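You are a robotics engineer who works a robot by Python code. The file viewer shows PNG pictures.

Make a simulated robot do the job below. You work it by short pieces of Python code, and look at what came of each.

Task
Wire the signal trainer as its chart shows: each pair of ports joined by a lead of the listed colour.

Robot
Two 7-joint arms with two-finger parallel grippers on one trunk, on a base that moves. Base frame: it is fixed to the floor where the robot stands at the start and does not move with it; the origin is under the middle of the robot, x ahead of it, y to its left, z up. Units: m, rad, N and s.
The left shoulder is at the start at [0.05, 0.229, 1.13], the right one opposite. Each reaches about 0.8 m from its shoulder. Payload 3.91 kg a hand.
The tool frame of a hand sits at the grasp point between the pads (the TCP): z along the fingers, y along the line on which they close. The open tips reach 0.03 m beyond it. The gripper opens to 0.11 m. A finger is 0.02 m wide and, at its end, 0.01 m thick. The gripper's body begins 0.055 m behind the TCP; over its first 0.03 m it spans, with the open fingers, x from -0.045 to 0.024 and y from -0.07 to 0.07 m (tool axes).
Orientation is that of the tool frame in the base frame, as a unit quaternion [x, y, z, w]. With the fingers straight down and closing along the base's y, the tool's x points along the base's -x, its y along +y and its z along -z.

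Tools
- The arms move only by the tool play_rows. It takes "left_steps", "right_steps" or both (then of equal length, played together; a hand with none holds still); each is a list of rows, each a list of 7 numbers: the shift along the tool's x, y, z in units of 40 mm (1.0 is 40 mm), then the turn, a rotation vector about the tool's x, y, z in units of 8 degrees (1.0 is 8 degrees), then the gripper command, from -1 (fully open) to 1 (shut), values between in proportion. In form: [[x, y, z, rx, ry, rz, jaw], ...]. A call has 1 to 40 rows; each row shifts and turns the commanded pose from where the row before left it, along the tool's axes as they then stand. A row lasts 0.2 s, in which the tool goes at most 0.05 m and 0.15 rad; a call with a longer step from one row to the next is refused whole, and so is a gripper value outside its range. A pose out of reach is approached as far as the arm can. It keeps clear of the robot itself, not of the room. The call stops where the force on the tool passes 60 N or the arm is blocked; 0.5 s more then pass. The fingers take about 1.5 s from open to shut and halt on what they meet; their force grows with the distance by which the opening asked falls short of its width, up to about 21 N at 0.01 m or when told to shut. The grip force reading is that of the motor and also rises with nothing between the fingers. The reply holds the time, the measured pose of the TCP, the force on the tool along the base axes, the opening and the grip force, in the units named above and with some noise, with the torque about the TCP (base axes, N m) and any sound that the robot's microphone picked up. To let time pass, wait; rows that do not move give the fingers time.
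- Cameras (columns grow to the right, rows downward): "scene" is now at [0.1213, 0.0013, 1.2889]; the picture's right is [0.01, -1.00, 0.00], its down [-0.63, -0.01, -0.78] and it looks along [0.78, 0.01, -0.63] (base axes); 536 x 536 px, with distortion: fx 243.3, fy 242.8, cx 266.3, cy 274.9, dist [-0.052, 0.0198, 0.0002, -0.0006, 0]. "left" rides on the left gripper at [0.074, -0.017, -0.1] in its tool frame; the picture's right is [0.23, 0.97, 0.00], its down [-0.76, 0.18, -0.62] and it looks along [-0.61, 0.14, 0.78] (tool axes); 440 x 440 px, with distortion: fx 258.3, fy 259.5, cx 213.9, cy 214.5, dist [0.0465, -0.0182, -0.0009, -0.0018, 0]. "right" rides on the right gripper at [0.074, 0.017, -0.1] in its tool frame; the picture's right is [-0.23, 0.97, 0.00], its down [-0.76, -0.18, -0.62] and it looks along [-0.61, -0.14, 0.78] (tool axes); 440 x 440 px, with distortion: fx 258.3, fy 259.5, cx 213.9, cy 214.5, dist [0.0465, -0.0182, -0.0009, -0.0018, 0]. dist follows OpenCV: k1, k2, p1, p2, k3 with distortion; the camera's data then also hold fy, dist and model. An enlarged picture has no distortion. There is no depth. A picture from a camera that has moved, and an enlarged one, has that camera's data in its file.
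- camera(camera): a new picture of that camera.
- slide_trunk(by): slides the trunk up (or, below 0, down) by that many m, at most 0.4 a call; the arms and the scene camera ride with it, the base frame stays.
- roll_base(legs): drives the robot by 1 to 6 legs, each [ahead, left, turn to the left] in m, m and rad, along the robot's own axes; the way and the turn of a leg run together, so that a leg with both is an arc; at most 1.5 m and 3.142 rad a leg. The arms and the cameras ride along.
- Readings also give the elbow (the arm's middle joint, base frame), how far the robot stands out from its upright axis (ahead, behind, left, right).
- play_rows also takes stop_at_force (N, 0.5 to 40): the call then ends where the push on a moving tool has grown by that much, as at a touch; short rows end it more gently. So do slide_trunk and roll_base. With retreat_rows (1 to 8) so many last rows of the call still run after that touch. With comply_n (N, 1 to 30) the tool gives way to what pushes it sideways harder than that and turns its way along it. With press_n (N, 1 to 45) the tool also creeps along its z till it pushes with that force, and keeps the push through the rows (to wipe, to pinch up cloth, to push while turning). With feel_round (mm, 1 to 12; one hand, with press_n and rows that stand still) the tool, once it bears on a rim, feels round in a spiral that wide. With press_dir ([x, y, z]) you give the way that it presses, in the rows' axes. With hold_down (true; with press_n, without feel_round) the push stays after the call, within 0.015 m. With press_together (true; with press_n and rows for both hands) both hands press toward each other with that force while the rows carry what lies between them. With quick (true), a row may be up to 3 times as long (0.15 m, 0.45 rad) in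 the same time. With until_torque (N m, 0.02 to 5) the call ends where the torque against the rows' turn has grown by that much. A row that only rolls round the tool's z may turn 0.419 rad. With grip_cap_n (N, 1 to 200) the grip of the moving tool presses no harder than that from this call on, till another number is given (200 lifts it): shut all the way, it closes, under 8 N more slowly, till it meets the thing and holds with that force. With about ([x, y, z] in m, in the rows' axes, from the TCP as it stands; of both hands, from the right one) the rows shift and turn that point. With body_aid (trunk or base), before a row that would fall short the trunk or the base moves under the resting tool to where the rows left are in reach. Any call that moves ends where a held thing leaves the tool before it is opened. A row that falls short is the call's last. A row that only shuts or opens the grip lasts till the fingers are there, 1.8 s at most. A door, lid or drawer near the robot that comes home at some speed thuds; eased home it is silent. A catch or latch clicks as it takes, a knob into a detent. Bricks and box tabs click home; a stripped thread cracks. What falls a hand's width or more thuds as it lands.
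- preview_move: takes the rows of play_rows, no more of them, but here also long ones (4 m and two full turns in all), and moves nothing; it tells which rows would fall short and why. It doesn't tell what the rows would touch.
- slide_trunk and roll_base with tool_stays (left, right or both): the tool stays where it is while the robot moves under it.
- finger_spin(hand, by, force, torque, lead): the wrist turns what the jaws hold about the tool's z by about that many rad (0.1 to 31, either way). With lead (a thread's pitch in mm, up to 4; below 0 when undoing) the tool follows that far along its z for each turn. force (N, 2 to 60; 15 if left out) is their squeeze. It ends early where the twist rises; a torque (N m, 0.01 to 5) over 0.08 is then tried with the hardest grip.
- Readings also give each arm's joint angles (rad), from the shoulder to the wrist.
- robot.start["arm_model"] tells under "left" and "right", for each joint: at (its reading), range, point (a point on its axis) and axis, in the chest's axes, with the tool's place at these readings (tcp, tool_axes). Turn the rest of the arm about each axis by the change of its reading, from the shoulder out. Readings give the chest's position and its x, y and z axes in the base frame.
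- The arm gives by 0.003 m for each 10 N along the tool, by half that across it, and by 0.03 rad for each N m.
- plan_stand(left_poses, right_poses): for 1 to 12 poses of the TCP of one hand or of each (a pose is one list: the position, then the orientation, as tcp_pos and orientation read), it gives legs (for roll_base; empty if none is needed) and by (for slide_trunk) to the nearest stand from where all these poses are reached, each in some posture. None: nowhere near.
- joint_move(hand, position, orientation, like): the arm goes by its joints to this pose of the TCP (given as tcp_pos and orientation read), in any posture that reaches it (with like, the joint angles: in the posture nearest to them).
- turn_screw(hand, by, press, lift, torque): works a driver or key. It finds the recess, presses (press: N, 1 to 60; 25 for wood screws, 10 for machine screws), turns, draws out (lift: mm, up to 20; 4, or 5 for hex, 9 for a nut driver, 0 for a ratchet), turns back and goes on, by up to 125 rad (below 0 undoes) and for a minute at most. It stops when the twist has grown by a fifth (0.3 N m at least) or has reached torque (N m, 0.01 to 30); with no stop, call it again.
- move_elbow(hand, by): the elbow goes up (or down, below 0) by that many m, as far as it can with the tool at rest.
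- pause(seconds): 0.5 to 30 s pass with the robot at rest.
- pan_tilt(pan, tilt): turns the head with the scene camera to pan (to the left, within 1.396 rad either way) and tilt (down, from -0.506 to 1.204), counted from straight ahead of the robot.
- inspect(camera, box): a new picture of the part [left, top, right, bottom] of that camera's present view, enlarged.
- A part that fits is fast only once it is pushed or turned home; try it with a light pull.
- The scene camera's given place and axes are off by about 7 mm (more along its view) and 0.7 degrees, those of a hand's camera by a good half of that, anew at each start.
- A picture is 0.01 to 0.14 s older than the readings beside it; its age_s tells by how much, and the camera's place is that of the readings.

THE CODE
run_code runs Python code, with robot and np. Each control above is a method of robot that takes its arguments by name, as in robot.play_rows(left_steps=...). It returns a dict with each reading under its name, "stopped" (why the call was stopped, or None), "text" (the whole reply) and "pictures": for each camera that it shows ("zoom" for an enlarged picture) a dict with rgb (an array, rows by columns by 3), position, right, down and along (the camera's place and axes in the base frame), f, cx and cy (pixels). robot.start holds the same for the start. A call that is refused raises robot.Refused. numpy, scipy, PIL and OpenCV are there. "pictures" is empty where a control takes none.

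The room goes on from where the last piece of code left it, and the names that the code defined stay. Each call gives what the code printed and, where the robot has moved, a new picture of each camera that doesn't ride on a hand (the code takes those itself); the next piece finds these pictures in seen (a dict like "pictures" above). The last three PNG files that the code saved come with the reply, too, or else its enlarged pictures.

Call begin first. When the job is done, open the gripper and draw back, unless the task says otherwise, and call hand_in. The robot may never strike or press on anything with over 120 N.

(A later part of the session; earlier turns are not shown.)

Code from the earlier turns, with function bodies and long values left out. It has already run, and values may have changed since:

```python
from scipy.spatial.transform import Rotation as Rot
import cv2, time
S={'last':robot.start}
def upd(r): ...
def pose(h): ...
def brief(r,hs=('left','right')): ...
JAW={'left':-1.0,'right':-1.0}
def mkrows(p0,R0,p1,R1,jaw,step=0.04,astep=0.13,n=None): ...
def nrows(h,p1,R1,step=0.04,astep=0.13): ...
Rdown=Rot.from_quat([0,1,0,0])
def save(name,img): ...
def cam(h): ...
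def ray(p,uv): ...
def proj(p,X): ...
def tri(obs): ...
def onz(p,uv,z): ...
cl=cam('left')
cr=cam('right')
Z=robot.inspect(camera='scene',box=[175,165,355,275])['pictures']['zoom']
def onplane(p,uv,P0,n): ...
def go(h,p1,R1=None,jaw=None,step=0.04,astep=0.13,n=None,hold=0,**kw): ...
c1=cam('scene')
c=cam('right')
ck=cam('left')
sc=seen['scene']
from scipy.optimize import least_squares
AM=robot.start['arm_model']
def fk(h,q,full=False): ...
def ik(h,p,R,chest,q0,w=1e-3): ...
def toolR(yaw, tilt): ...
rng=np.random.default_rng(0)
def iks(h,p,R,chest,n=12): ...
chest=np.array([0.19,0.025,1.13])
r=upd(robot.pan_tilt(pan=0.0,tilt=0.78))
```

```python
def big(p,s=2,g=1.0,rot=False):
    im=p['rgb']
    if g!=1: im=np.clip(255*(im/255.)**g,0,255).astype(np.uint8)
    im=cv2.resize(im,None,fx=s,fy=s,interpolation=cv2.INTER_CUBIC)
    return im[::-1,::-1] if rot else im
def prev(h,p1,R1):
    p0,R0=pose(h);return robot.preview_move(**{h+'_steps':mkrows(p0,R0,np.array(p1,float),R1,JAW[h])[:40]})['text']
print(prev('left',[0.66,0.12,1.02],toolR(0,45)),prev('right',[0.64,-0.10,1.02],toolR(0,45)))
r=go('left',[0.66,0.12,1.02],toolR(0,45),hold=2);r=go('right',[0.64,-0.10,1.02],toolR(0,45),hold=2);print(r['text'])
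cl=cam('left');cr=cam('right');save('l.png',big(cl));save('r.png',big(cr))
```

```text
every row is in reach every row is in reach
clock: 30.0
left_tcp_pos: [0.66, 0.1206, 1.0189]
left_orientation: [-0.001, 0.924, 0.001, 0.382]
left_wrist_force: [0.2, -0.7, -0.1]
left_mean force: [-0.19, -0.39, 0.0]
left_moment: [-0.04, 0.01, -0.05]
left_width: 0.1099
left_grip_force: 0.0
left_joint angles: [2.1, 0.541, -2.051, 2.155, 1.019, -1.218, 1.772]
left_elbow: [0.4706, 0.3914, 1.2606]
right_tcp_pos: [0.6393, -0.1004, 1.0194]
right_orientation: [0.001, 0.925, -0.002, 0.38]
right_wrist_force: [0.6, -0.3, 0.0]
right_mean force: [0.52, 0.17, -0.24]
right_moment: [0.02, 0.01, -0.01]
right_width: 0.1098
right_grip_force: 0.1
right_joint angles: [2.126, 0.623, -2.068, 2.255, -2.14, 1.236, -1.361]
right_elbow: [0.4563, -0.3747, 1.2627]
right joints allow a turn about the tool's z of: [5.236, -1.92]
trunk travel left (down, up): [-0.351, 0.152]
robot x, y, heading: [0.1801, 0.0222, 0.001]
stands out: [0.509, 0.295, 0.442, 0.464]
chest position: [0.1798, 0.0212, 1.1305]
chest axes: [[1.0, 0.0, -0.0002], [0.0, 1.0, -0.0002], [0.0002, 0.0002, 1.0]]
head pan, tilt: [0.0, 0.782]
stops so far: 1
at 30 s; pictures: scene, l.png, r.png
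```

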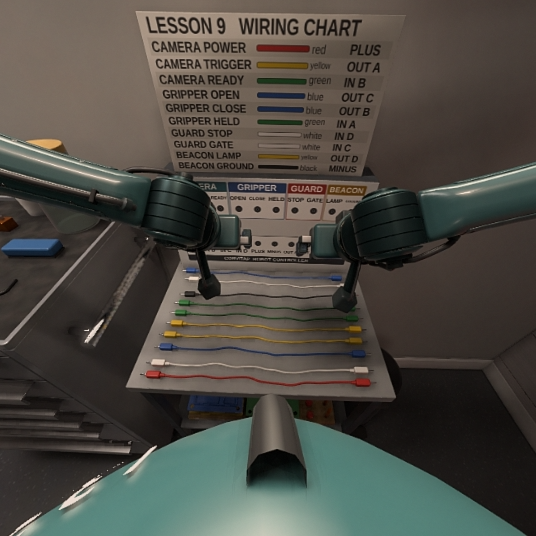

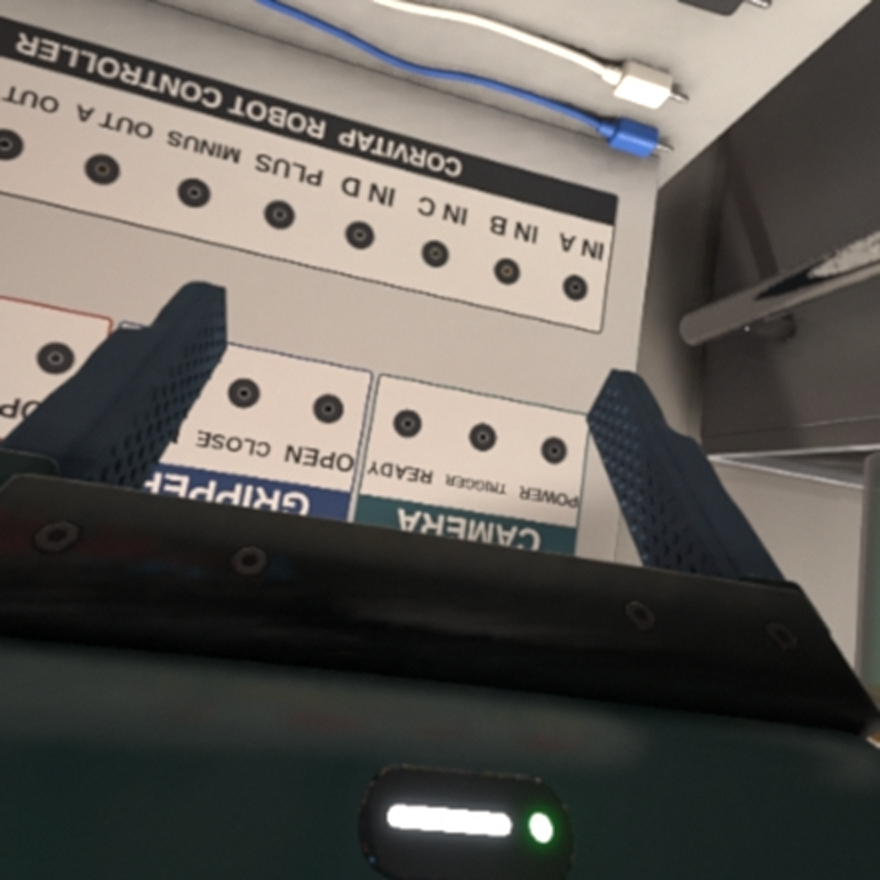

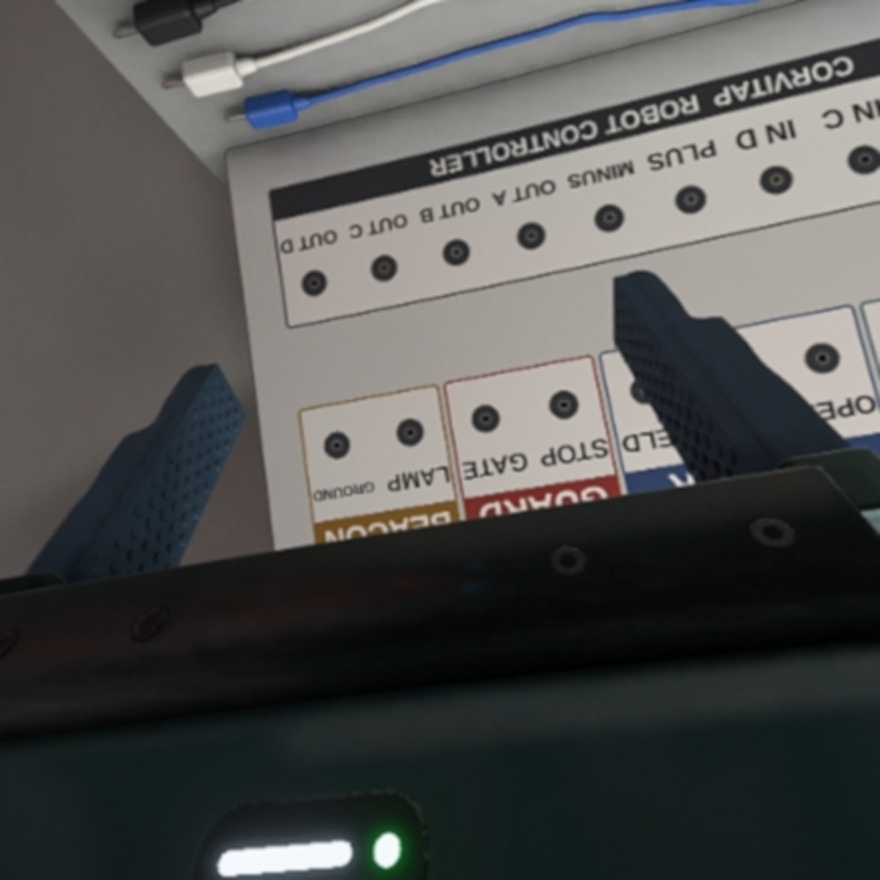

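```python
def zoom(h,box): return robot.inspect(camera=h,box=[int(round(b)) for b in box])['pictures']['zoom']
za=zoom('left',[280,10,360,90]);zb=zoom('left',[145,165,225,245]);zc=zoom('right',[70,5,160,95])
save('a.png',big(za,2,rot=True));save('b.png',big(zb,2,0.7,rot=True));save('c.png',big(zc,2,rot=True))
print({a:b for a,b in za.items() if a!='rgb'},za['rgb'].shape)
```

```text
{'position': array([0.5363, 0.1005, 1.0373]), 'right': array([-0.1639,  0.9734, -0.1596]), 'down': array([0.0975, 0.1771, 0.9794]), 'along': array([ 0.9816,  0.145 , -0.1239]), 'f': 1442.4, 'cx': -362.6, 'cy': 1114.3, 'age_s': 0.037} (440, 440, 3)
at 30 s; pictures: a.png, b.png, c.png
```

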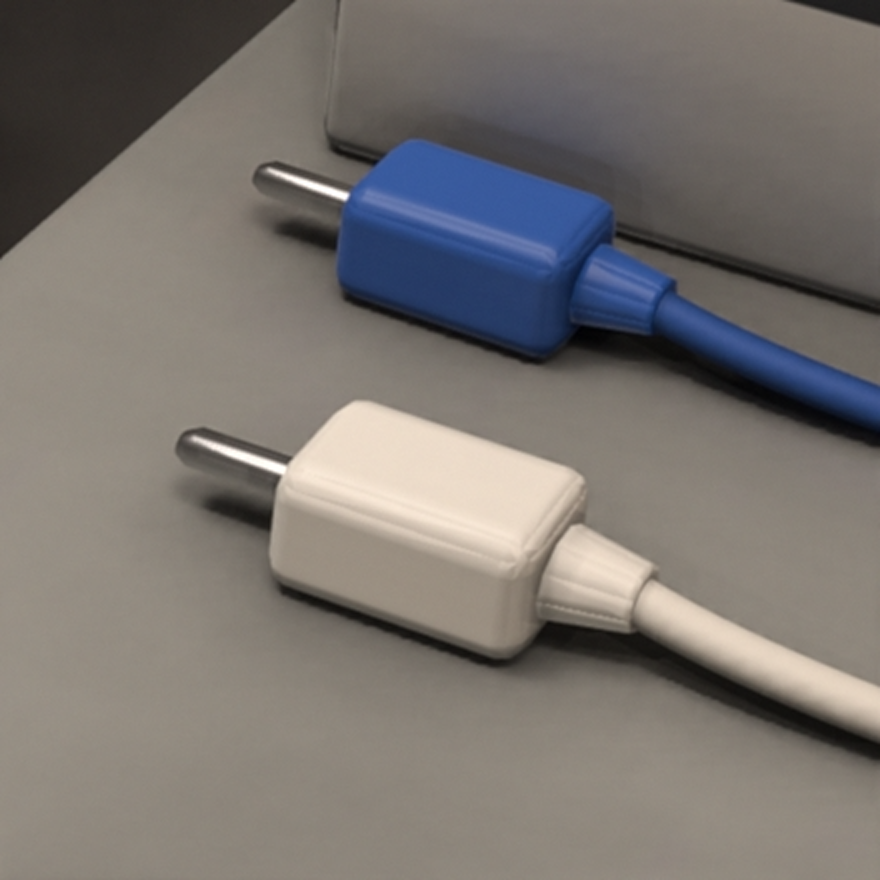

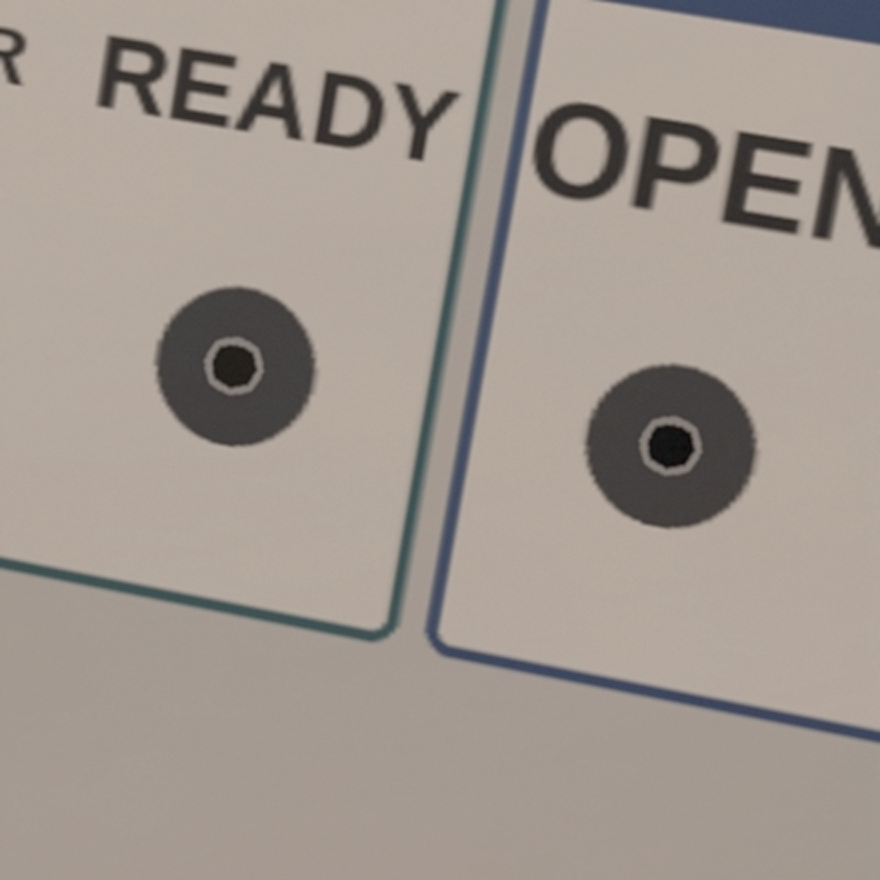

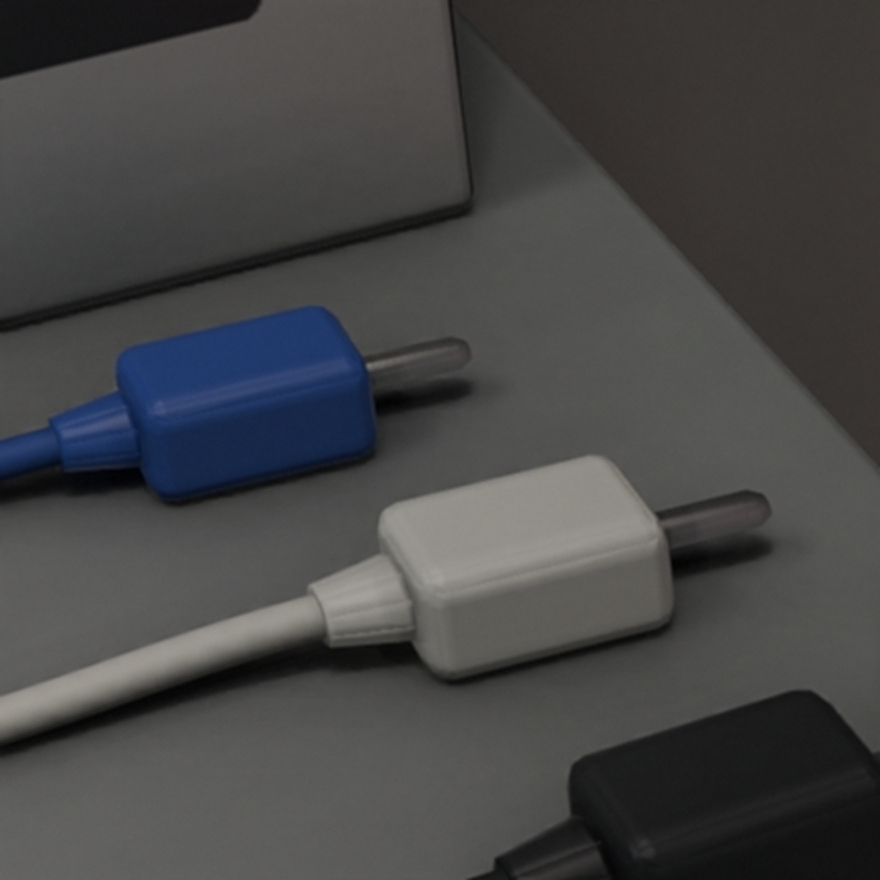

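```python
views=[]
def snap(h):
    r=upd(robot.pause(seconds=0.5));p=cam(h);p=dict(p);p['h']=h
    if h!='scene': p['tcp']=pose(h)
    return p
def ypr(yaw,tilt,roll): return Rot.from_euler('z',yaw,degrees=True)*Rot.from_euler('x',roll,degrees=True)*Rot.from_euler('y',-tilt,degrees=True)*Rdown
views+= [snap('left'),snap('right')]
PARK={'left':(np.array([0.52,0.27,1.12]),toolR(0,35)),'right':(np.array([0.52,-0.25,1.12]),toolR(0,35))}
for h,sg in(('left',1),('right',-1)):
    o='right' if h=='left' else 'left'
    go(o,*PARK[o])
    for (x,y,z,yaw,tilt,roll) in[(0.62,0.05,1.0,0,45,0),(0.74,0.10,0.95,0,45,0),(0.74,0.0,0.92,-15,50,0),(0.72,0.14,1.0,-28,40,0),(0.72,0.02,1.0,20,40,0),(0.70,0.08,1.06,0,30,0),(0.70,0.08,0.95,0,60,0),(0.70,0.08,0.98,0,45,25),(0.70,0.08,0.98,0,45,-25),(0.76,0.05,1.0,-4,45,0)]:
        p=[x,0.02+sg*y,z];R=ypr(sg*yaw,tilt,sg*roll)
        t=prev(h,p,R)
        if 'every row' not in t: print(h,p,t);continue
        r=go(h,p,R)
        views.append(snap(h))
    go(h,*PARK[h])
views.append(snap('scene'))
print(len(views));brief(S['last'])
m=np.vstack([np.hstack([cv2.resize(v['rgb'],(220,220)) for v in (views+views)[i*6:i*6+6]]) for i in range(4)]);save('a.png',m)
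```

```text
23
t=75.3 stop=None
 left p=[0.5198, 0.2706, 1.1201] q=[-0.002, 0.954, -0.003, 0.299] F=[0.7, -0.1, -0.7] M=[0.01, 0.0, -0.02] w=0.1099 g=0.1
 right p=[0.5179, -0.2493, 1.1175] q=[0.0, 0.954, -0.001, 0.3] F=[0.0, -0.3, 0.9] M=[0.01, -0.03, 0.0] w=0.1098 g=0.0
at 75 s; pictures: scene, a.png
```

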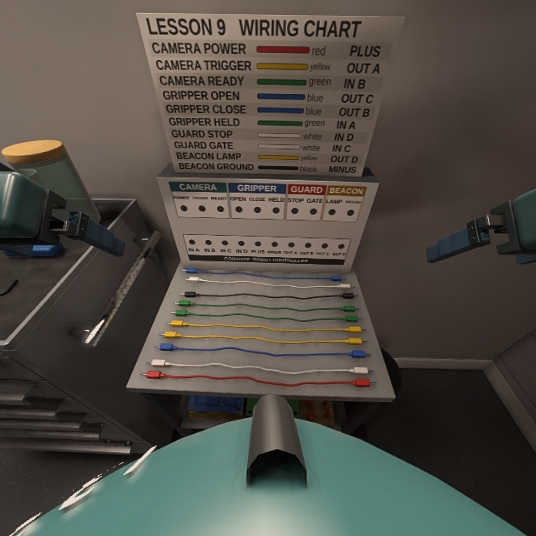

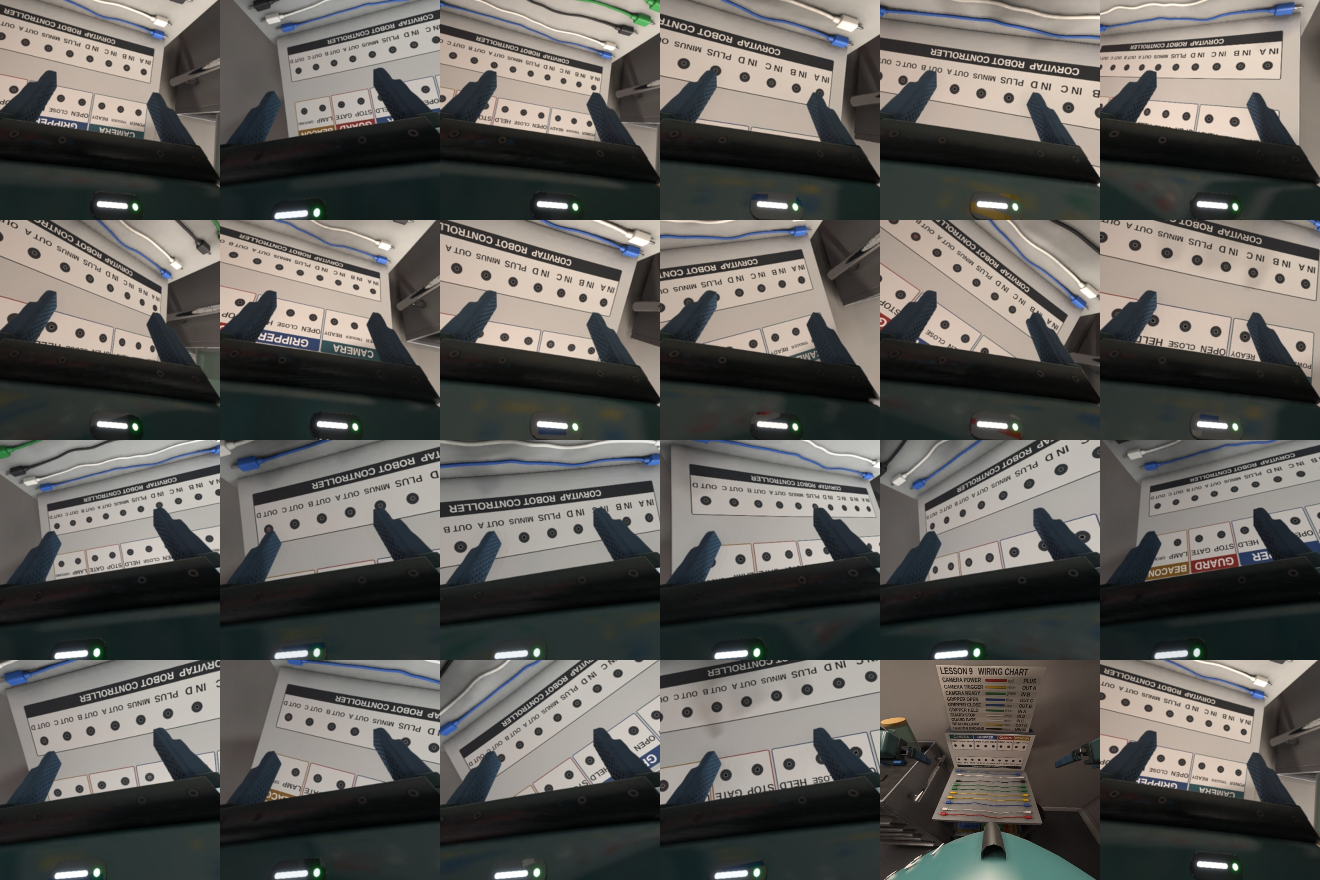

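```python
def discs(p):
    g=cv2.cvtColor(p['rgb'],cv2.COLOR_RGB2GRAY).astype(np.float32)
    s=4;G=cv2.resize(g,None,fx=s,fy=s,interpolation=cv2.INTER_CUBIC)
    bg=cv2.dilate(cv2.GaussianBlur(G,(0,0),3),np.ones((61,61),np.uint8))
    m=(G<0.63*bg).astype(np.uint8)
    cs,_=cv2.findContours(m,cv2.RETR_LIST,cv2.CHAIN_APPROX_NONE);out=[]
    for c in cs:
        if len(c)<40: continue
        A=cv2.contourArea(c)
        if A<250 or A>12000: continue
        (x,y),(a,b),an=cv2.fitEllipse(c)
        if abs(A/(np.pi*a*b/4)-1)>0.03 or min(a,b)/max(a,b)<0.45: continue
        pts=c[:,0].astype(float)-[x,y];t=np.radians(an);u=pts@[np.cos(t),np.sin(t)]/(a/2);v=pts@[-np.sin(t),np.cos(t)]/(b/2)
        if np.std(np.hypot(u,v))>0.035: continue
        mk=np.zeros_like(m);cv2.drawContours(mk,[c],-1,1,-1)
        if (m[mk>0]).mean()<0.85: continue
        out.append(((x+.5)/s-.5,(y+.5)/s-.5,max(a,b)/s))
    return np.array(out).reshape(-1,3)
def panel(x):  # x: origin(3), yaw, pitch, roll, spacing, rowgap, shift
    R=Rot.from_euler('zyx',x[3:6]);P=[]
    for row in(0,1):
        for i in range(10): P.append([0,(4.5-i)*x[6]+row*x[8],row*x[7]])
    return R.apply(P)+x[:3]
x0=np.array([0.835,0.026,0.87,-0.08,0,0,0.0457,0.104,0])
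D=[discs(v) for v in views]
def corr(p,c):
    Rc=np.stack([p['right'],p['down'],p['along']],1)
    U,_,Vt=np.linalg.svd(Rc);Rc=U@Vt
    R2=Rc@cv2.Rodrigues(np.array(c[3:6],float))[0]
    q=dict(p);q['position']=p['position']+Rc@c[:3];q['right'],q['down'],q['along']=R2.T;return q
def match(x,C,tol):
    P=panel(x);M=[]
    for k,v in enumerate(views):
        uv=proj(corr(v,C[v['h']]),P)
        for d in D[k]:
            e=np.linalg.norm(uv-d[:2],axis=1);j=e.argmin()
            if e[j]<tol*d[2]: M.append((k,j,d[0],d[1]))
    return M
C={h:np.zeros(6) for h in('left','right','scene')}
x=x0
for it,tol in enumerate([1.1,0.6,0.3]):
    M=match(x,C,tol);Ma=np.array(M)
    def f(z):
        P=panel(z[:9]);CC={'left':z[9:15],'right':z[15:21],'scene':z[21:27]};res=[]
        for k,v in enumerate(views):
            m=Ma[Ma[:,0]==k]
            if len(m)==0: continue
            c=CC[v['h']]+z[27+6*k:33+6*k]
            res.append(((proj(corr(v,c),P[m[:,1].astype(int)])-m[:,2:])/0.2).ravel())
        res.append(z[9:21]/np.tile([.003]*3+[.005]*3,2));res.append(z[21:27]/np.array([.006]*3+[.01]*3))
        res.append(z[27:]/np.tile([.0004]*3+[.002]*3,len(views)))
        return np.concatenate(res)
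    z=np.r_[x,C['left'],C['right'],C['scene'],np.zeros(6*len(views))]
    s=least_squares(f,z,loss='soft_l1',x_scale=0.01,max_nfev=15);z=s.x
    x=z[:9];C={'left':z[9:15],'right':z[15:21],'scene':z[21:27]}
    print(len(M),np.sqrt(np.mean(s.fun[:2*len(M)]**2))*0.2,x,C)
print(z[27:].reshape(-1,6)*1000)
print(panel(x))
```

```text
84 3.061239740703037 [ 0.8283  0.0238  0.8833 -0.0755  0.0002 -0.0047  0.0464  0.1045 -0.0011] {'left': array([ 0.0035, -0.0054, -0.0001,  0.0012,  0.0004,  0.0017]), 'right': array([-0.0001, -0.0071,  0.003 ,  0.0005, -0.0021,  0.0026]), 'scene': array([-0.001 , -0.0026, -0.0026,  0.0021, -0.001 ,  0.0012])}
214 0.9925202666911457 [ 0.8205  0.0217  0.8907 -0.0626  0.0004 -0.0086  0.0447  0.1012 -0.0015] {'left': array([ 0.0032, -0.0077,  0.0019,  0.0016, -0.0043,  0.0053]), 'right': array([ 0.0017, -0.0059,  0.0022, -0.0012, -0.0075,  0.0051]), 'scene': array([-0.0003, -0.0039, -0.0033,  0.003 , -0.0003,  0.0013])}
230 0.24442467424748535 [ 0.814   0.0218  0.8981 -0.0363 -0.0018  0.002   0.0439  0.0997  0.0002] {'left': array([ 0.0061, -0.0021, -0.0014,  0.0042, -0.0173,  0.0043]), 'right': array([ 0.0042, -0.0012,  0.0008, -0.0004, -0.0074,  0.0036]), 'scene': array([-0.0014, -0.0056, -0.0013,  0.0045,  0.0015, -0.0028])}
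[[ 1.0778  0.8642  0.0308 -1.1488  0.3002  0.2559]
 [ 0.046  -0.2908 -0.5374  1.3782  0.0586 -0.4518]
 [ 1.1773  0.1719 -0.0408  0.7127  0.2361 -1.7976]
 [-1.1197 -0.0262  0.3004 -0.1091 -0.9939  0.0563]
 [-0.8023 -0.5084 -3.7429  0.7097 -0.7125 -1.6312]
 [ 0.5631 -0.1709  0.7367  0.7363 -1.9247  1.2518]
 [ 0.2253  0.0281 -0.5007 -0.0486 -1.0935  0.7874]
 [-0.0213 -0.2033  0.9129 -1.386  -0.9548  2.6994]
 [ 0.1931 -0.1961 -1.481   1.8129 -0.1716 -3.3044]
 [-1.014   0.5602  0.0728 -1.2583 -1.178  -0.4813]
 [ 1.6749  0.272   0.6434  0.8703  0.1797 -0.8687]
 [-0.0231 -0.3457 -0.6108  1.0708 -3.4038  2.4636]
 [ 0.6697  0.0605 -0.3485  0.2695  0.3346  1.4012]
 [-0.6032  0.3148 -0.2636 -0.7306 -1.1169 -1.1658]
 [-0.562   0.6155  1.9523 -0.6619 -0.5357 -1.3484]
 [ 0.0614  0.2819 -1.6861 -0.1369  0.2408  0.024 ]
 [ 0.1681  0.0533  0.2636 -0.5125  0.9582  0.4396]
 [ 0.6214 -0.5839  0.2069  1.4912  1.0832  3.0435]
 [-0.1219 -0.1866 -1.2941 -0.3368 -0.2669 -5.3227]
 [ 0.5323 -0.1554  0.0576  1.2861  0.0682  0.7975]
 [ 0.0822 -0.3386 -0.052  -0.7331 -0.8428  0.7664]
 [-0.1535  0.3525 -0.0444 -0.683   0.1828  0.5488]
 [-0.1319 -0.0935 -0.0884  1.0887  1.2787 -3.1459]]
[[ 0.8211  0.2191  0.8985]
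 [ 0.8195  0.1753  0.8984]
 [ 0.818   0.1315  0.8983]
 [ 0.8164  0.0876  0.8982]
 [ 0.8148  0.0438  0.8981]
 [ 0.8132 -0.0001  0.898 ]
 [ 0.8116 -0.0439  0.898 ]
 [ 0.81   -0.0878  0.8979]
 [ 0.8084 -0.1316  0.8978]
 [ 0.8068 -0.1754  0.8977]
 [ 0.821   0.2191  0.9982]
 [ 0.8194  0.1753  0.9981]
 [ 0.8178  0.1315  0.998 ]
 [ 0.8162  0.0876  0.9979]
 [ 0.8146  0.0438  0.9978]
 [ 0.813  -0.0001  0.9977]
 [ 0.8114 -0.0439  0.9977]
 [ 0.8098 -0.0877  0.9976]
 [ 0.8082 -0.1316  0.9975]
 [ 0.8067 -0.1754  0.9974]]
at 75 s; pictures: none, as the robot has not moved
```

```python
for it,tol in enumerate([0.5,0.4]):
    M=match(x,C,tol);Ma=np.array(M)
    z=np.r_[x,C['left'],C['right'],C['scene'],np.zeros(6*len(views))]
    s=least_squares(f,z,x_scale='jac',max_nfev=30);z=s.x
    x=z[:9];C={'left':z[9:15],'right':z[15:21],'scene':z[21:27]}
    print(len(M),s.status,np.sqrt(np.mean(s.fun[:2*len(M)]**2))*0.2,np.abs(s.fun[:2*len(M)]).max()*.2,x,C)
print(z[27:].reshape(-1,6).std(0)*1000)
cov=np.linalg.inv(s.jac.T@s.jac);print(np.sqrt(np.diag(cov))[:27]*1000)
PORT=panel(x);print(PORT)
print(np.bincount(Ma[:,0].astype(int)))
# hand-eye as given
for v in views[:8]:
    p,R=v['tcp'];print(v['h'],R.inv().apply(v['position']-p),R.inv().apply(v['along']))
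```

```text
248 2 0.11025447927599596 1.5089778617721095 [ 0.8135  0.022   0.9004 -0.026  -0.0012 -0.0002  0.0439  0.0997 -0.    ] {'left': array([ 0.0021, -0.001 , -0.0036,  0.0007, -0.0011,  0.002 ]), 'right': array([0.0022, 0.0014, 0.0007, 0.0008, 0.004 , 0.0006]), 'scene': array([-0.0005, -0.004 , -0.0031,  0.0101,  0.0021, -0.0133])}
248 2 0.11025446548551583 1.5089768957224692 [ 0.8135  0.022   0.9004 -0.026  -0.0012 -0.0002  0.0439  0.0997 -0.    ] {'left': array([ 0.0021, -0.001 , -0.0036,  0.0007, -0.0011,  0.002 ]), 'right': array([0.0022, 0.0014, 0.0007, 0.0008, 0.004 , 0.0006]), 'scene': array([-0.0005, -0.004 , -0.0031,  0.0101,  0.0021, -0.0133])}
[0.3125 0.2093 0.4362 1.2054 1.1863 1.5051]
[0.4791 0.4142 0.5319 1.4991 1.4834 1.4763 0.072  0.166  0.038  0.5266 0.6026 0.6093 1.5748 1.5965 1.5963 0.5129 0.5905 0.6041 1.5507 1.5777 1.5915 2.067
 2.308  1.27   4.0479 3.5678 2.6839]
[[ 0.8186  0.2195  0.9003]
 [ 0.8175  0.1756  0.9003]
 [ 0.8164  0.1317  0.9003]
 [ 0.8152  0.0878  0.9003]
 [ 0.8141  0.044   0.9003]
 [ 0.8129  0.0001  0.9004]
 [ 0.8118 -0.0438  0.9004]
 [ 0.8106 -0.0876  0.9004]
 [ 0.8095 -0.1315  0.9004]
 [ 0.8084 -0.1754  0.9004]
 [ 0.8185  0.2194  1.    ]
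 [ 0.8174  0.1756  1.    ]
 [ 0.8162  0.1317  1.    ]
 [ 0.8151  0.0878  1.    ]
 [ 0.814   0.044   1.    ]
 [ 0.8128  0.0001  1.    ]
 [ 0.8117 -0.0438  1.    ]
 [ 0.8105 -0.0877  1.0001]
 [ 0.8094 -0.1315  1.0001]
 [ 0.8082 -0.1754  1.0001]]
[13 13 15  4  5 14 12 13 12  7  9 10 15  5  5 13 12 13 12  7  9 10 20]
left [ 0.0745 -0.0198 -0.1004] [-0.6076  0.1426  0.7813]
right [ 0.074   0.0201 -0.0987] [-0.6074 -0.1409  0.7818]
left [ 0.0744 -0.0191 -0.0998] [-0.6069  0.144   0.7816]
left [ 0.0739 -0.0173 -0.101 ] [-0.6061  0.1424  0.7825]
left [ 0.0717 -0.0172 -0.0986] [-0.6057  0.1385  0.7836]
left [ 0.0717 -0.019  -0.1021] [-0.6056  0.1437  0.7827]
left [ 0.0739 -0.0183 -0.1013] [-0.6053  0.1396  0.7836]
left [ 0.0735 -0.0184 -0.1013] [-0.6085  0.1417  0.7809]
at 75 s; pictures: none, as the robot has not moved
```

```python
PN=Rot.from_euler('z',x[3]).apply([1,0,0]);PYAW=np.degrees(x[3]);PX=x.copy()
A=[];B_=[]
for i in range(8):
    p=snap('left');A.append(np.r_[p['position'],p['along']]);B_.append(np.r_[p['tcp'][0],p['tcp'][1].as_quat(),S['last']['left_joint angles']])
print(np.std(A,0)*1000,np.std(B_,0)*1000)
A=[cam('left')['position'] for i in range(4)];print(np.array(A))
MOUNT={}
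for h in('left','right'):
    vs=[v for v in views if v['h']==h]
    t=np.array([v['tcp'][1].inv().apply(v['position']-v['tcp'][0]) for v in vs])
    Rs=Rot.concatenate([v['tcp'][1].inv()*Rot.from_matrix(np.stack([v['right'],v['down'],v['along']],1)) for v in vs])
    MOUNT[h]=(t.mean(0),Rs.mean());print(h,t.mean(0),t.std(0),Rs.mean().as_matrix().T)
```

```text
[0.0331 0.     0.     0.     0.     0.0331] [0. 0. 0. 0. 0. 0. 0. 0. 0. 0. 0. 0. 0. 0.]
[[0.403  0.2519 1.1616]
 [0.403  0.2519 1.1616]
 [0.403  0.2519 1.1616]
 [0.403  0.2519 1.1616]]
left [ 0.0736 -0.0186 -0.1006] [0.001  0.0009 0.0009] [[ 0.2273  0.9738 -0.0003]
 [-0.7615  0.1776 -0.6233]
 [-0.6069  0.142   0.782 ]]
right [ 0.0738  0.0184 -0.0994] [0.0009 0.0008 0.0008] [[-0.2271  0.9739 -0.0002]
 [-0.7614 -0.1777 -0.6235]
 [-0.6072 -0.1414  0.7818]]
at 79 s; pictures: scene
```

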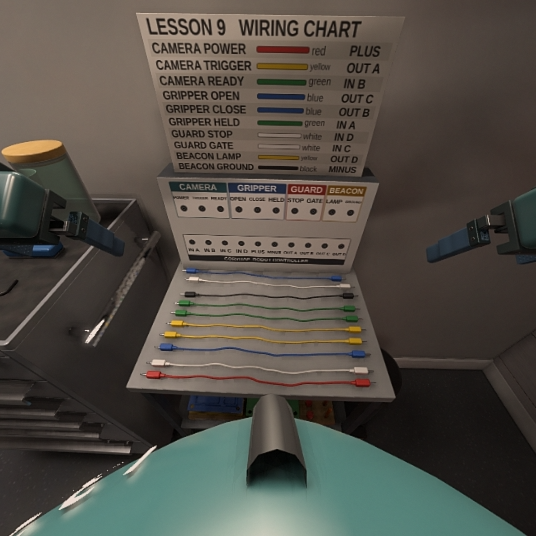

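```python
r=robot.pause(seconds=0.5);print(r['text']);print(r.keys())
for i in range(3):
    r=upd(robot.play_rows(left_steps=[[0,0,0,0,0,0,-1]]));print(r['left_tcp_pos'],r['left_orientation'],r['left_joint angles'],cam('left')['position'])
def cz(p,h): return corr(p,C[h])
a=cz(za,'left');c_=cz(zc,'right')
def rp(u,v): return ((879-u+.5)/2-.5,(879-v+.5)/2-.5)
# panel bottom corner
print(onplane(a,[rp(330,147),rp(870,303)],PORT[0],PN), onplane(c_,[rp(470,207),rp(5,327)],PORT[0],PN))
```

```text
clock: 79.9
left_tcp_pos: [0.5197, 0.2705, 1.1201]
left_orientation: [-0.002, 0.954, -0.003, 0.299]
left_wrist_force: [-1.0, -1.0, 0.3]
left_mean force: [-0.27, -0.62, -0.13]
left_moment: [0.01, 0.0, 0.03]
left_width: 0.1099
left_grip_force: 0.1
left_joint angles: [2.621, 1.272, -1.979, 2.489, 1.663, -1.478, 1.192]
left_elbow: [0.2883, 0.5408, 1.2228]
right_tcp_pos: [0.5179, -0.2493, 1.1175]
right_orientation: [0.0, 0.954, -0.001, 0.3]
right_wrist_force: [0.3, -1.1, -0.6]
right_mean force: [-0.29, 0.23, 0.33]
right_moment: [0.04, 0.0, 0.0]
right_width: 0.1098
right_grip_force: 0.1
right_joint angles: [2.597, 1.37, -1.957, 2.492, -1.504, 1.522, -2.035]
right_elbow: [0.2781, -0.5098, 1.1956]
trunk travel left (down, up): [-0.351, 0.152]
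robot x, y, heading: [0.1801, 0.0222, 0.001]
stands out: [0.366, 0.295, 0.582, 0.591]
chest position: [0.1811, 0.0209, 1.1327]
chest axes: [[1.0, 0.0, 0.0], [0.0, 1.0, 0.0], [0.0, 0.0, 1.0]]
head pan, tilt: [0.0, 0.782]
stops so far: 1
dict_keys(['stopped', 'text', 'clock', 'left_tcp_pos', 'left_orientation', 'left_wrist_force', 'left_mean force', 'left_moment', 'left_width', 'left_grip_force', 'left_joint angles', 'left_elbow', 'right_tcp_pos', 'right_orientation', 'right_wrist_force', 'right_mean force', 'right_moment', 'right_width', 'right_grip_force', 'right_joint angles', 'right_elbow', 'trunk travel left (down, up)', 'robot x, y, heading', 'stands out', 'chest position', 'chest axes', 'head pan, tilt', 'stops so far', 'pictures'])
[0.5197, 0.2705, 1.1201] [-0.002, 0.954, -0.003, 0.299] [2.621, 1.272, -1.979, 2.489, 1.663, -1.478, 1.192] [0.403  0.2519 1.1616]
[0.5197, 0.2705, 1.1201] [-0.002, 0.954, -0.003, 0.299] [2.621, 1.272, -1.979, 2.489, 1.663, -1.478, 1.192] [0.403  0.2519 1.1616]
[0.5197, 0.2705, 1.1201] [-0.002, 0.954, -0.003, 0.299] [2.621, 1.272, -1.979, 2.489, 1.663, -1.478, 1.192] [0.403  0.2519 1.1616]
[[0.8198 0.2635 0.8013]
 [0.818  0.1959 0.8018]] [[ 0.8072 -0.2195  0.8035]
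 [ 0.8089 -0.1562  0.8031]]
at 81 s; pictures: scene
```

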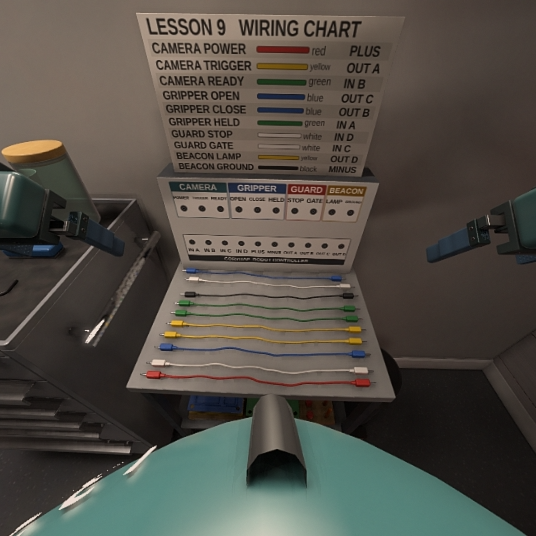

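```python
ZT=0.801
def tcp(h,p=None):
    p=p or robot.camera(camera=h)['pictures'][h]
    Rc=Rot.from_matrix(np.stack([p['right'],p['down'],p['along']],1))
    R=Rc*MOUNT[h][1].inv();return p['position']-R.apply(MOUNT[h][0]),R
def zat(h,X,half,raw=None):
    raw=raw or cam(h);uv=proj(cz(raw,h),X)[0];W=raw['rgb'].shape[0]
    u=np.clip(uv[0],half,W-half);v=np.clip(uv[1],half,W-half)
    q=cz(zoom(h,[u-half,v-half,u+half,v+half]),h);q['h']=h;return q
def topdown(p,x0,x1,y0,y1,z,res=0.0005):
    xs=np.arange(x1,x0,-res);ys=np.arange(y1,y0,-res);X,Y=np.meshgrid(xs,ys,indexing='ij')
    uv=proj(p,np.stack([X.ravel(),Y.ravel(),np.full(X.size,z)],1)).astype(np.float32)
    im=cv2.remap(p['rgb'],uv[:,0].reshape(X.shape),uv[:,1].reshape(X.shape),cv2.INTER_CUBIC)
    return im
def grid(im,x0,x1,y0,y1,res,d=0.05):
    im=im.copy()
    for xx in np.arange(np.ceil(x0/d)*d,x1,d):
        r_=int(round((x1-xx)/res));cv2.line(im,(0,r_),(12,r_),(255,0,255),1);cv2.putText(im,'%.2f'%xx,(14,r_+4),0,0.4,(255,0,255),1)
    for yy in np.arange(np.ceil(y0/d)*d,y1,d):
        c_=int(round((y1-yy)/res));cv2.line(im,(c_,0),(c_,12),(255,0,255),1);cv2.putText(im,'%.2f'%yy,(c_-14,24),0,0.4,(255,0,255),1)
    return im
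r=go('left',[0.66,0.22,1.0],toolR(0,0),hold=2);r=go('right',[0.66,-0.16,1.0],toolR(0,0),hold=2);print(r['left_elbow'],r['right_elbow'])
sl=cz(cam('left'),'left');sr=cz(cam('right'),'right')
save('a.png',np.hstack([sl['rgb'],sr['rgb']]))
a=grid(topdown(sl,0.46,0.83,0.14,0.30,ZT+0.01),0.46,0.83,0.14,0.30,0.0005);b=grid(topdown(sr,0.46,0.83,-0.25,-0.09,ZT+0.01),0.46,0.83,-0.25,-0.09,0.0005)
save('b.png',np.hstack([a,b]))
```

```text
[0.4553, 0.434, 1.2435] [0.4644, -0.3791, 1.2409]
at 84 s; pictures: scene, a.png, b.png
```

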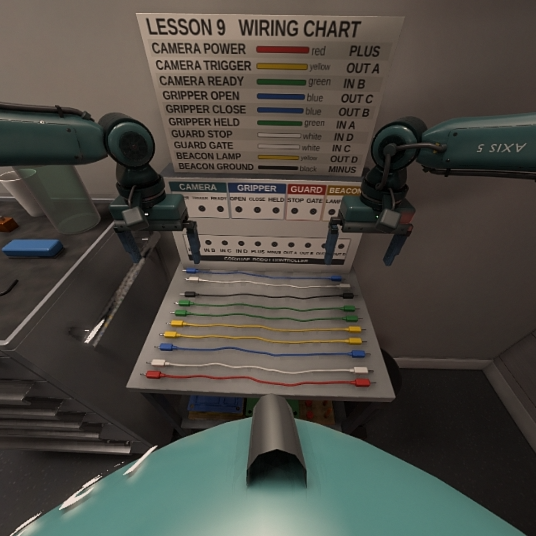

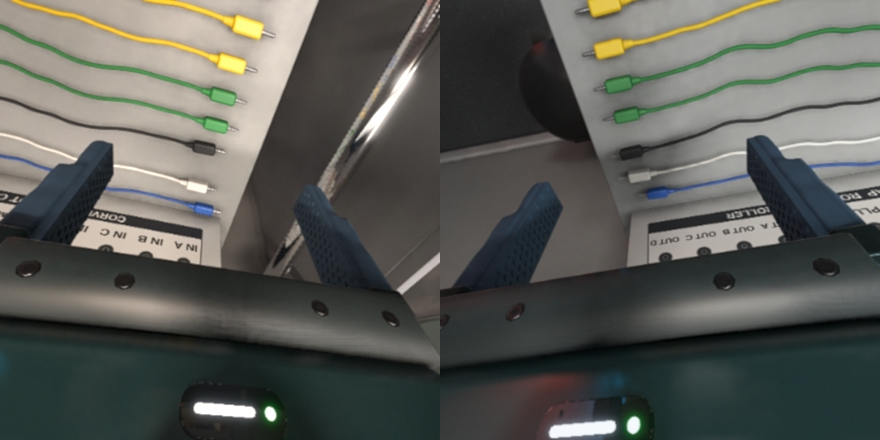

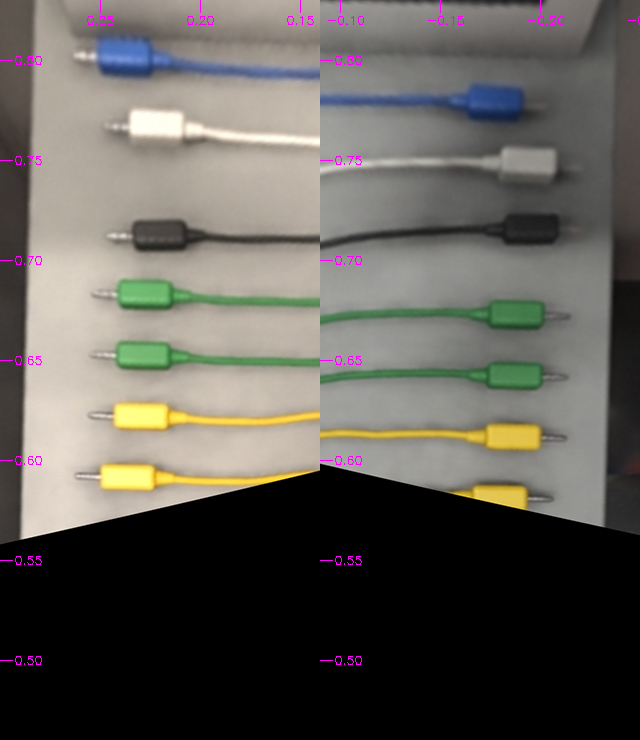

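```python
from scipy.ndimage import map_coordinates
from scipy.optimize import minimize
_sp=rng.normal(size=(60,3));_sp/=np.linalg.norm(_sp,axis=1,keepdims=True)
DIM=dict(L=0.026,W=0.013,H=0.013,r=0.002,pin=0.014,pr=0.0021)
def boxpts(D):
    c=np.array([[a,b,c] for a in(-1,1) for b in(-1,1) for c in(-1,1)])*(np.array([D['L'],D['W'],D['H']])/2-D['r'])
    return (c[:,None]+_sp[None]*D['r']).reshape(-1,3)
def pinpts(D):
    return (np.array([[D['L']/2+0.003,0,0],[D['L']/2+D['pin']-D['pr'],0,0]])[:,None]+_sp[None]*D['pr']).reshape(-1,3)
def hull(uv): return cv2.convexHull(uv.astype(np.float32))[:,0].astype(float)
def samp(H,n):
    Hc=np.vstack([H,H[:1]]);d=np.linalg.norm(np.diff(Hc,axis=0),axis=1);s=np.r_[0,np.cumsum(d)]
    t=np.linspace(0,s[-1],n,endpoint=False);P=np.stack([np.interp(t,s,Hc[:,0]),np.interp(t,s,Hc[:,1])],1)
    T=np.roll(P,-1,0)-np.roll(P,1,0);T/=np.linalg.norm(T,axis=1,keepdims=True);return P,np.stack([T[:,1],-T[:,0]],1)
def prep(p,sig):
    lab=cv2.cvtColor(p['rgb'],cv2.COLOR_RGB2LAB).astype(np.float32);lab[...,1:]*=2
    return cv2.GaussianBlur(lab,(0,0),sig)
def score(p,lab,c,R,D,d,wp=0.25):
    tot=0
    for pts,n,w in((boxpts(D),90,1),(pinpts(D),30,wp)):
        if w==0: continue
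        P,N=samp(hull(proj(p,R.apply(pts)+c)),n)
        a=np.stack([map_coordinates(lab[...,k],(P+d*N).T[::-1],order=1,mode='nearest')-map_coordinates(lab[...,k],(P-d*N).T[::-1],order=1,mode='nearest') for k in range(3)],1)
        e=np.linalg.norm(a,axis=1);tot+=w*np.mean(np.sqrt(e+4))
    return tot
def draw(p,c,R,D=None,s=2,im=None,col=(255,0,255)):
    D=D or DIM
    im=big(p,s).copy() if im is None else im
    for pts in(boxpts(D),pinpts(D)):
        H=hull((proj(p,R.apply(pts)+c)+.5)*s-.5);cv2.polylines(im,[np.round(H*16).astype(np.int32)],True,col,1,cv2.LINE_AA,4)
    return im
def Rz(a): return Rot.from_euler('z',a,degrees=True)
def fitgen(ps,fun,x0,steps,scales=(1.2,0.5,0.2)):
    x=np.array(x0,float);steps=np.array(steps,float)
    for sc_ in scales:
        c=fun(x)[0];ds=[max(1.0,sc_*0.001*p['f']/np.linalg.norm(c-p['position'])) for p in ps]
        labs=[prep(p,d*0.7) for p,d in zip(ps,ds)]
        F=lambda u:-sum(score(p,l,*fun(x+u*steps),d) for p,l,d in zip(ps,labs,ds))
        n=len(x);s=minimize(F,np.zeros(n),method='Nelder-Mead',options=dict(initial_simplex=np.vstack([np.zeros(n),np.eye(n)*sc_]),xatol=0.03,fatol=0.003,maxfev=120*n))
        x=x+s.x*steps
    return x,-s.fun/len(ps)
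zl2=zat('left',[0.80,0.237,ZT+.006],37);zl3=zat('left',[0.592,0.236,ZT+.006],37);zr3=zat('right',[0.611,-0.186,ZT+.006],37)
t0=time.time()
fun=lambda x:(np.array(x[:3]),Rz(x[3]),dict(DIM,L=x[4],W=x[5],H=x[6]))
xb,sb=fitgen([zl2,cz(za,'left')],fun,[0.80,0.237,ZT+.0065,90,.026,.013,.013],[.001,.001,.001,3,.001,.001,.001]);print(xb,sb,time.time()-t0)
fun2=lambda x:(np.array([x[0],x[1],ZT+.0065]),Rz(x[2]),dict(DIM,L=x[3],W=x[4],H=x[4]))
xy,sy=fitgen([zl3],fun2,[0.592,0.236,90,.026,.013],[.001,.001,3,.001,.001]);print(xy,sy)
xr,sy=fitgen([zr3],fun2,[0.611,-0.186,-90,.026,.013],[.001,.001,3,.001,.001]);print(xr,sy)
save('a.png',np.vstack([np.hstack([draw(zl2,*fun(xb),s=1),draw(cz(za,'left'),*fun(xb),s=1)]),np.hstack([draw(zl3,*fun2(xy),s=1),draw(zr3,*fun2(xr),s=1)])]))
```

```text
[ 0.8063  0.2384  0.8046 87.7959  0.027   0.0105  0.0145] 6.345579147338867 2.572565793991089
[ 0.5918  0.237  88.1595  0.0262  0.0129] 8.139023780822754
[  0.6123  -0.1865 -90.8807   0.0264   0.013 ] 7.370156764984131
at 84 s; pictures: a.png
```

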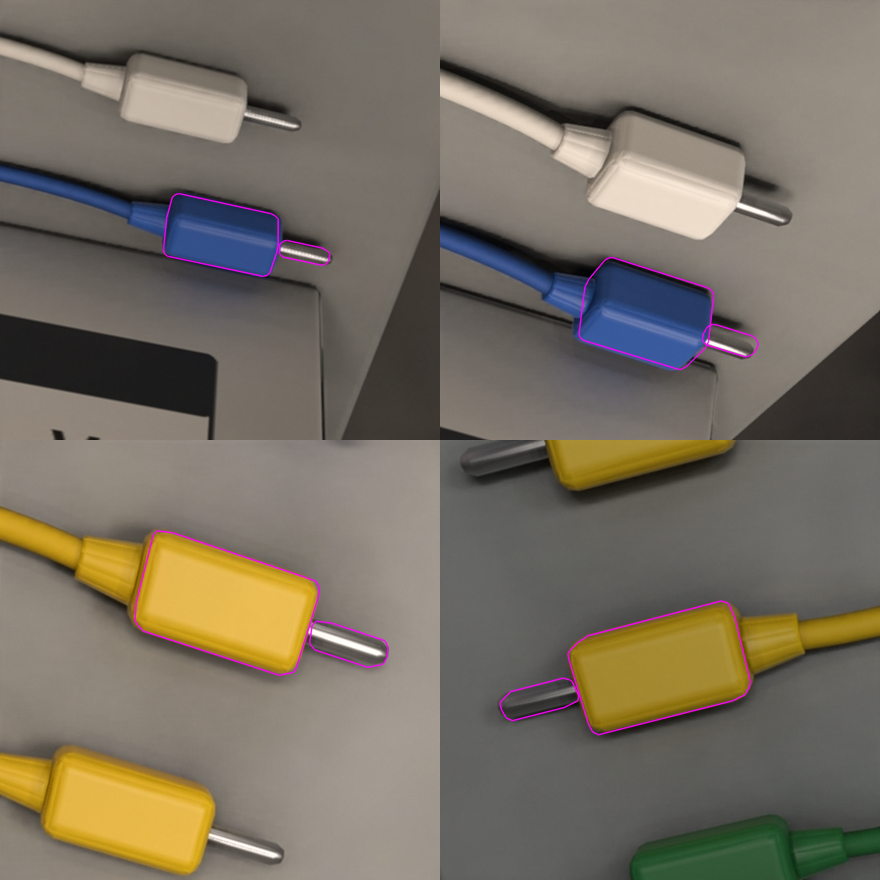

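```python
print(tri([(zl2,(300,126)),(cz(za,'left'),(791-440,218))]),tri([(zl2,(330,259)),(cz(za,'left'),(753-440,350))]))
def gR(yaw,tilt,flip): return toolR(yaw,tilt)*(Rot.from_euler('z',np.pi) if flip else Rot.identity())
chest=np.array(S['last']['chest position'])
def iks2(h,p,R,chest,n=10):
    out=[];rg=np.array(AM[h]['range'])
    for i in range(n):
        q0=np.array([rng.uniform(1.2,2.3),rng.uniform(0,0.8),rng.uniform(-2.4,-1.2),1.2,rng.uniform(-2.5,2.5),rng.uniform(-1.5,1.5),rng.uniform(-2.5,2.5)])
        q,e=ik(h,p,R,chest,q0)
        el=fk(h,q,True)[2][3]+chest
        if e<1.5e-3 and el[2]>1.03: out.append((min((q-rg[:,0]).min(),(rg[:,1]-q).min()),q,el))
    res=[]
    for sg in(1,-1):
        o=[a for a in out if a[1][5]*sg>0]
        if o: res.append(max(o,key=lambda a:a[0]))
    return res
t0=time.time()
for h,pp,yaw in[('left',(0.51,0.24,0.807),90),('left',(0.64,0.24,0.807),90),('left',(0.765,0.22,0.807),90),('right',(0.51,0.24,0.807),90),('right',(0.68,0.24,0.807),90),('right',(0.5,-0.19,0.807),-90),('right',(0.745,-0.19,0.807),-90),('left',(0.8,0.22,0.9),-1.5),('left',(0.8,0.0,0.9),-1.5),('left',(0.8,-0.13,1.0),-1.5),('right',(0.8,0.13,1.0),-1.5),('right',(0.8,-0.13,0.9),-1.5)]:
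    R=gR(yaw,52,True);p=np.array(pp)-R.apply([0,0,0.02])
    print(h,pp)
    for m,q,el in iks2(h,p,R,chest): print('   %.2f'%m,np.round(q,2),np.round(el,2))
print(time.time()-t0)
```

```text
(array([0.7719, 0.2497, 0.8045]), [array([-1.5,  1.3]), array([ 2.4, -1.6])]) (array([0.8082, 0.2661, 0.8042]), [array([-0.8,  0.7]), array([ 1.2, -0.8])])
left (0.51, 0.24, 0.807)
   0.24 [ 1.62  0.21 -2.32  1.92  1.5  -1.76  0.16] [0.54 0.3  1.13]
left (0.64, 0.24, 0.807)
   0.03 [ 1.73  0.01 -2.54  1.43 -1.48  1.53  2.87] [0.54 0.24 1.17]
   0.22 [ 1.63  0.13 -2.34  1.43  1.49 -1.69 -0.27] [0.54 0.28 1.14]
left (0.765, 0.22, 0.807)
   0.03 [ 1.43 -0.2  -2.54  0.49 -1.49  1.61  2.29] [0.53 0.18 1.07]
   0.27 [ 1.35 -0.13 -2.13  0.49  1.23 -1.71 -0.86] [0.53 0.19 1.06]
right (0.51, 0.24, 0.807)
   0.44 [ 1.35  0.03 -1.99  1.65 -2.25  0.3   0.48] [ 0.53 -0.2   1.06]
   0.39 [ 1.45 -0.02 -2.09  1.65  0.69 -0.22 -2.35] [ 0.54 -0.19  1.08]
right (0.68, 0.24, 0.807)
   0.31 [ 1.28 -0.09 -1.82  0.91 -0.82  0.55 -1.11] [ 0.52 -0.16  1.04]
   0.31 [ 1.28 -0.09 -1.82  0.91  2.31 -0.55  2.04] [ 0.52 -0.16  1.04]
right (0.5, -0.19, 0.807)
   0.18 [ 1.57  0.22 -2.26  1.93  1.48 -1.83  0.19] [ 0.54 -0.26  1.12]
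right (0.745, -0.19, 0.807)
   0.04 [ 1.53 -0.11 -2.52  0.77 -1.49  1.58  2.44] [ 0.54 -0.16  1.1 ]
   0.20 [ 1.49 -0.06 -2.36  0.77  1.48 -1.65 -0.7 ] [ 0.54 -0.18  1.09]
left (0.8, 0.22, 0.9)
   0.26 [ 1.64  0.76 -1.99  1.77 -2.61  0.88  1.53] [0.47 0.45 1.14]
   0.03 [ 2.    0.51 -2.54  1.77  0.5  -0.69 -1.13] [0.49 0.39 1.23]
left (0.8, 0.0, 0.9)
   0.38 [ 1.77  0.03 -2.18  1.45 -2.35  0.99  1.86] [0.54 0.24 1.18]
   0.56 [ 1.47  0.16 -1.77  1.45  0.56 -1.2  -1.57] [0.54 0.28 1.1 ]
left (0.8, -0.13, 1.0)
   0.16 [ 1.54 -0.25 -1.53  1.02 -2.5   1.33  1.34] [0.53 0.15 1.12]
   0.15 [ 1.52 -0.25 -1.51  1.02  0.62 -1.34 -1.81] [0.53 0.15 1.12]
right (0.8, 0.13, 1.0)
   0.25 [ 1.75 -0.15 -1.83  1.18 -2.23  1.25  1.56] [ 0.53 -0.14  1.18]
   0.24 [ 1.79 -0.16 -1.89  1.18  0.97 -1.21 -1.56] [ 0.53 -0.14  1.19]
right (0.8, -0.13, 0.9)
   0.30 [ 1.73  0.56 -2.11  1.74 -2.57  0.97  1.73] [ 0.5  -0.36  1.16]
   0.78 [ 1.46  0.64 -1.75  1.74  0.5  -1.09 -1.65] [ 0.49 -0.38  1.1 ]
15.530802249908447
at 84 s; pictures: none, as the robot has not moved
```

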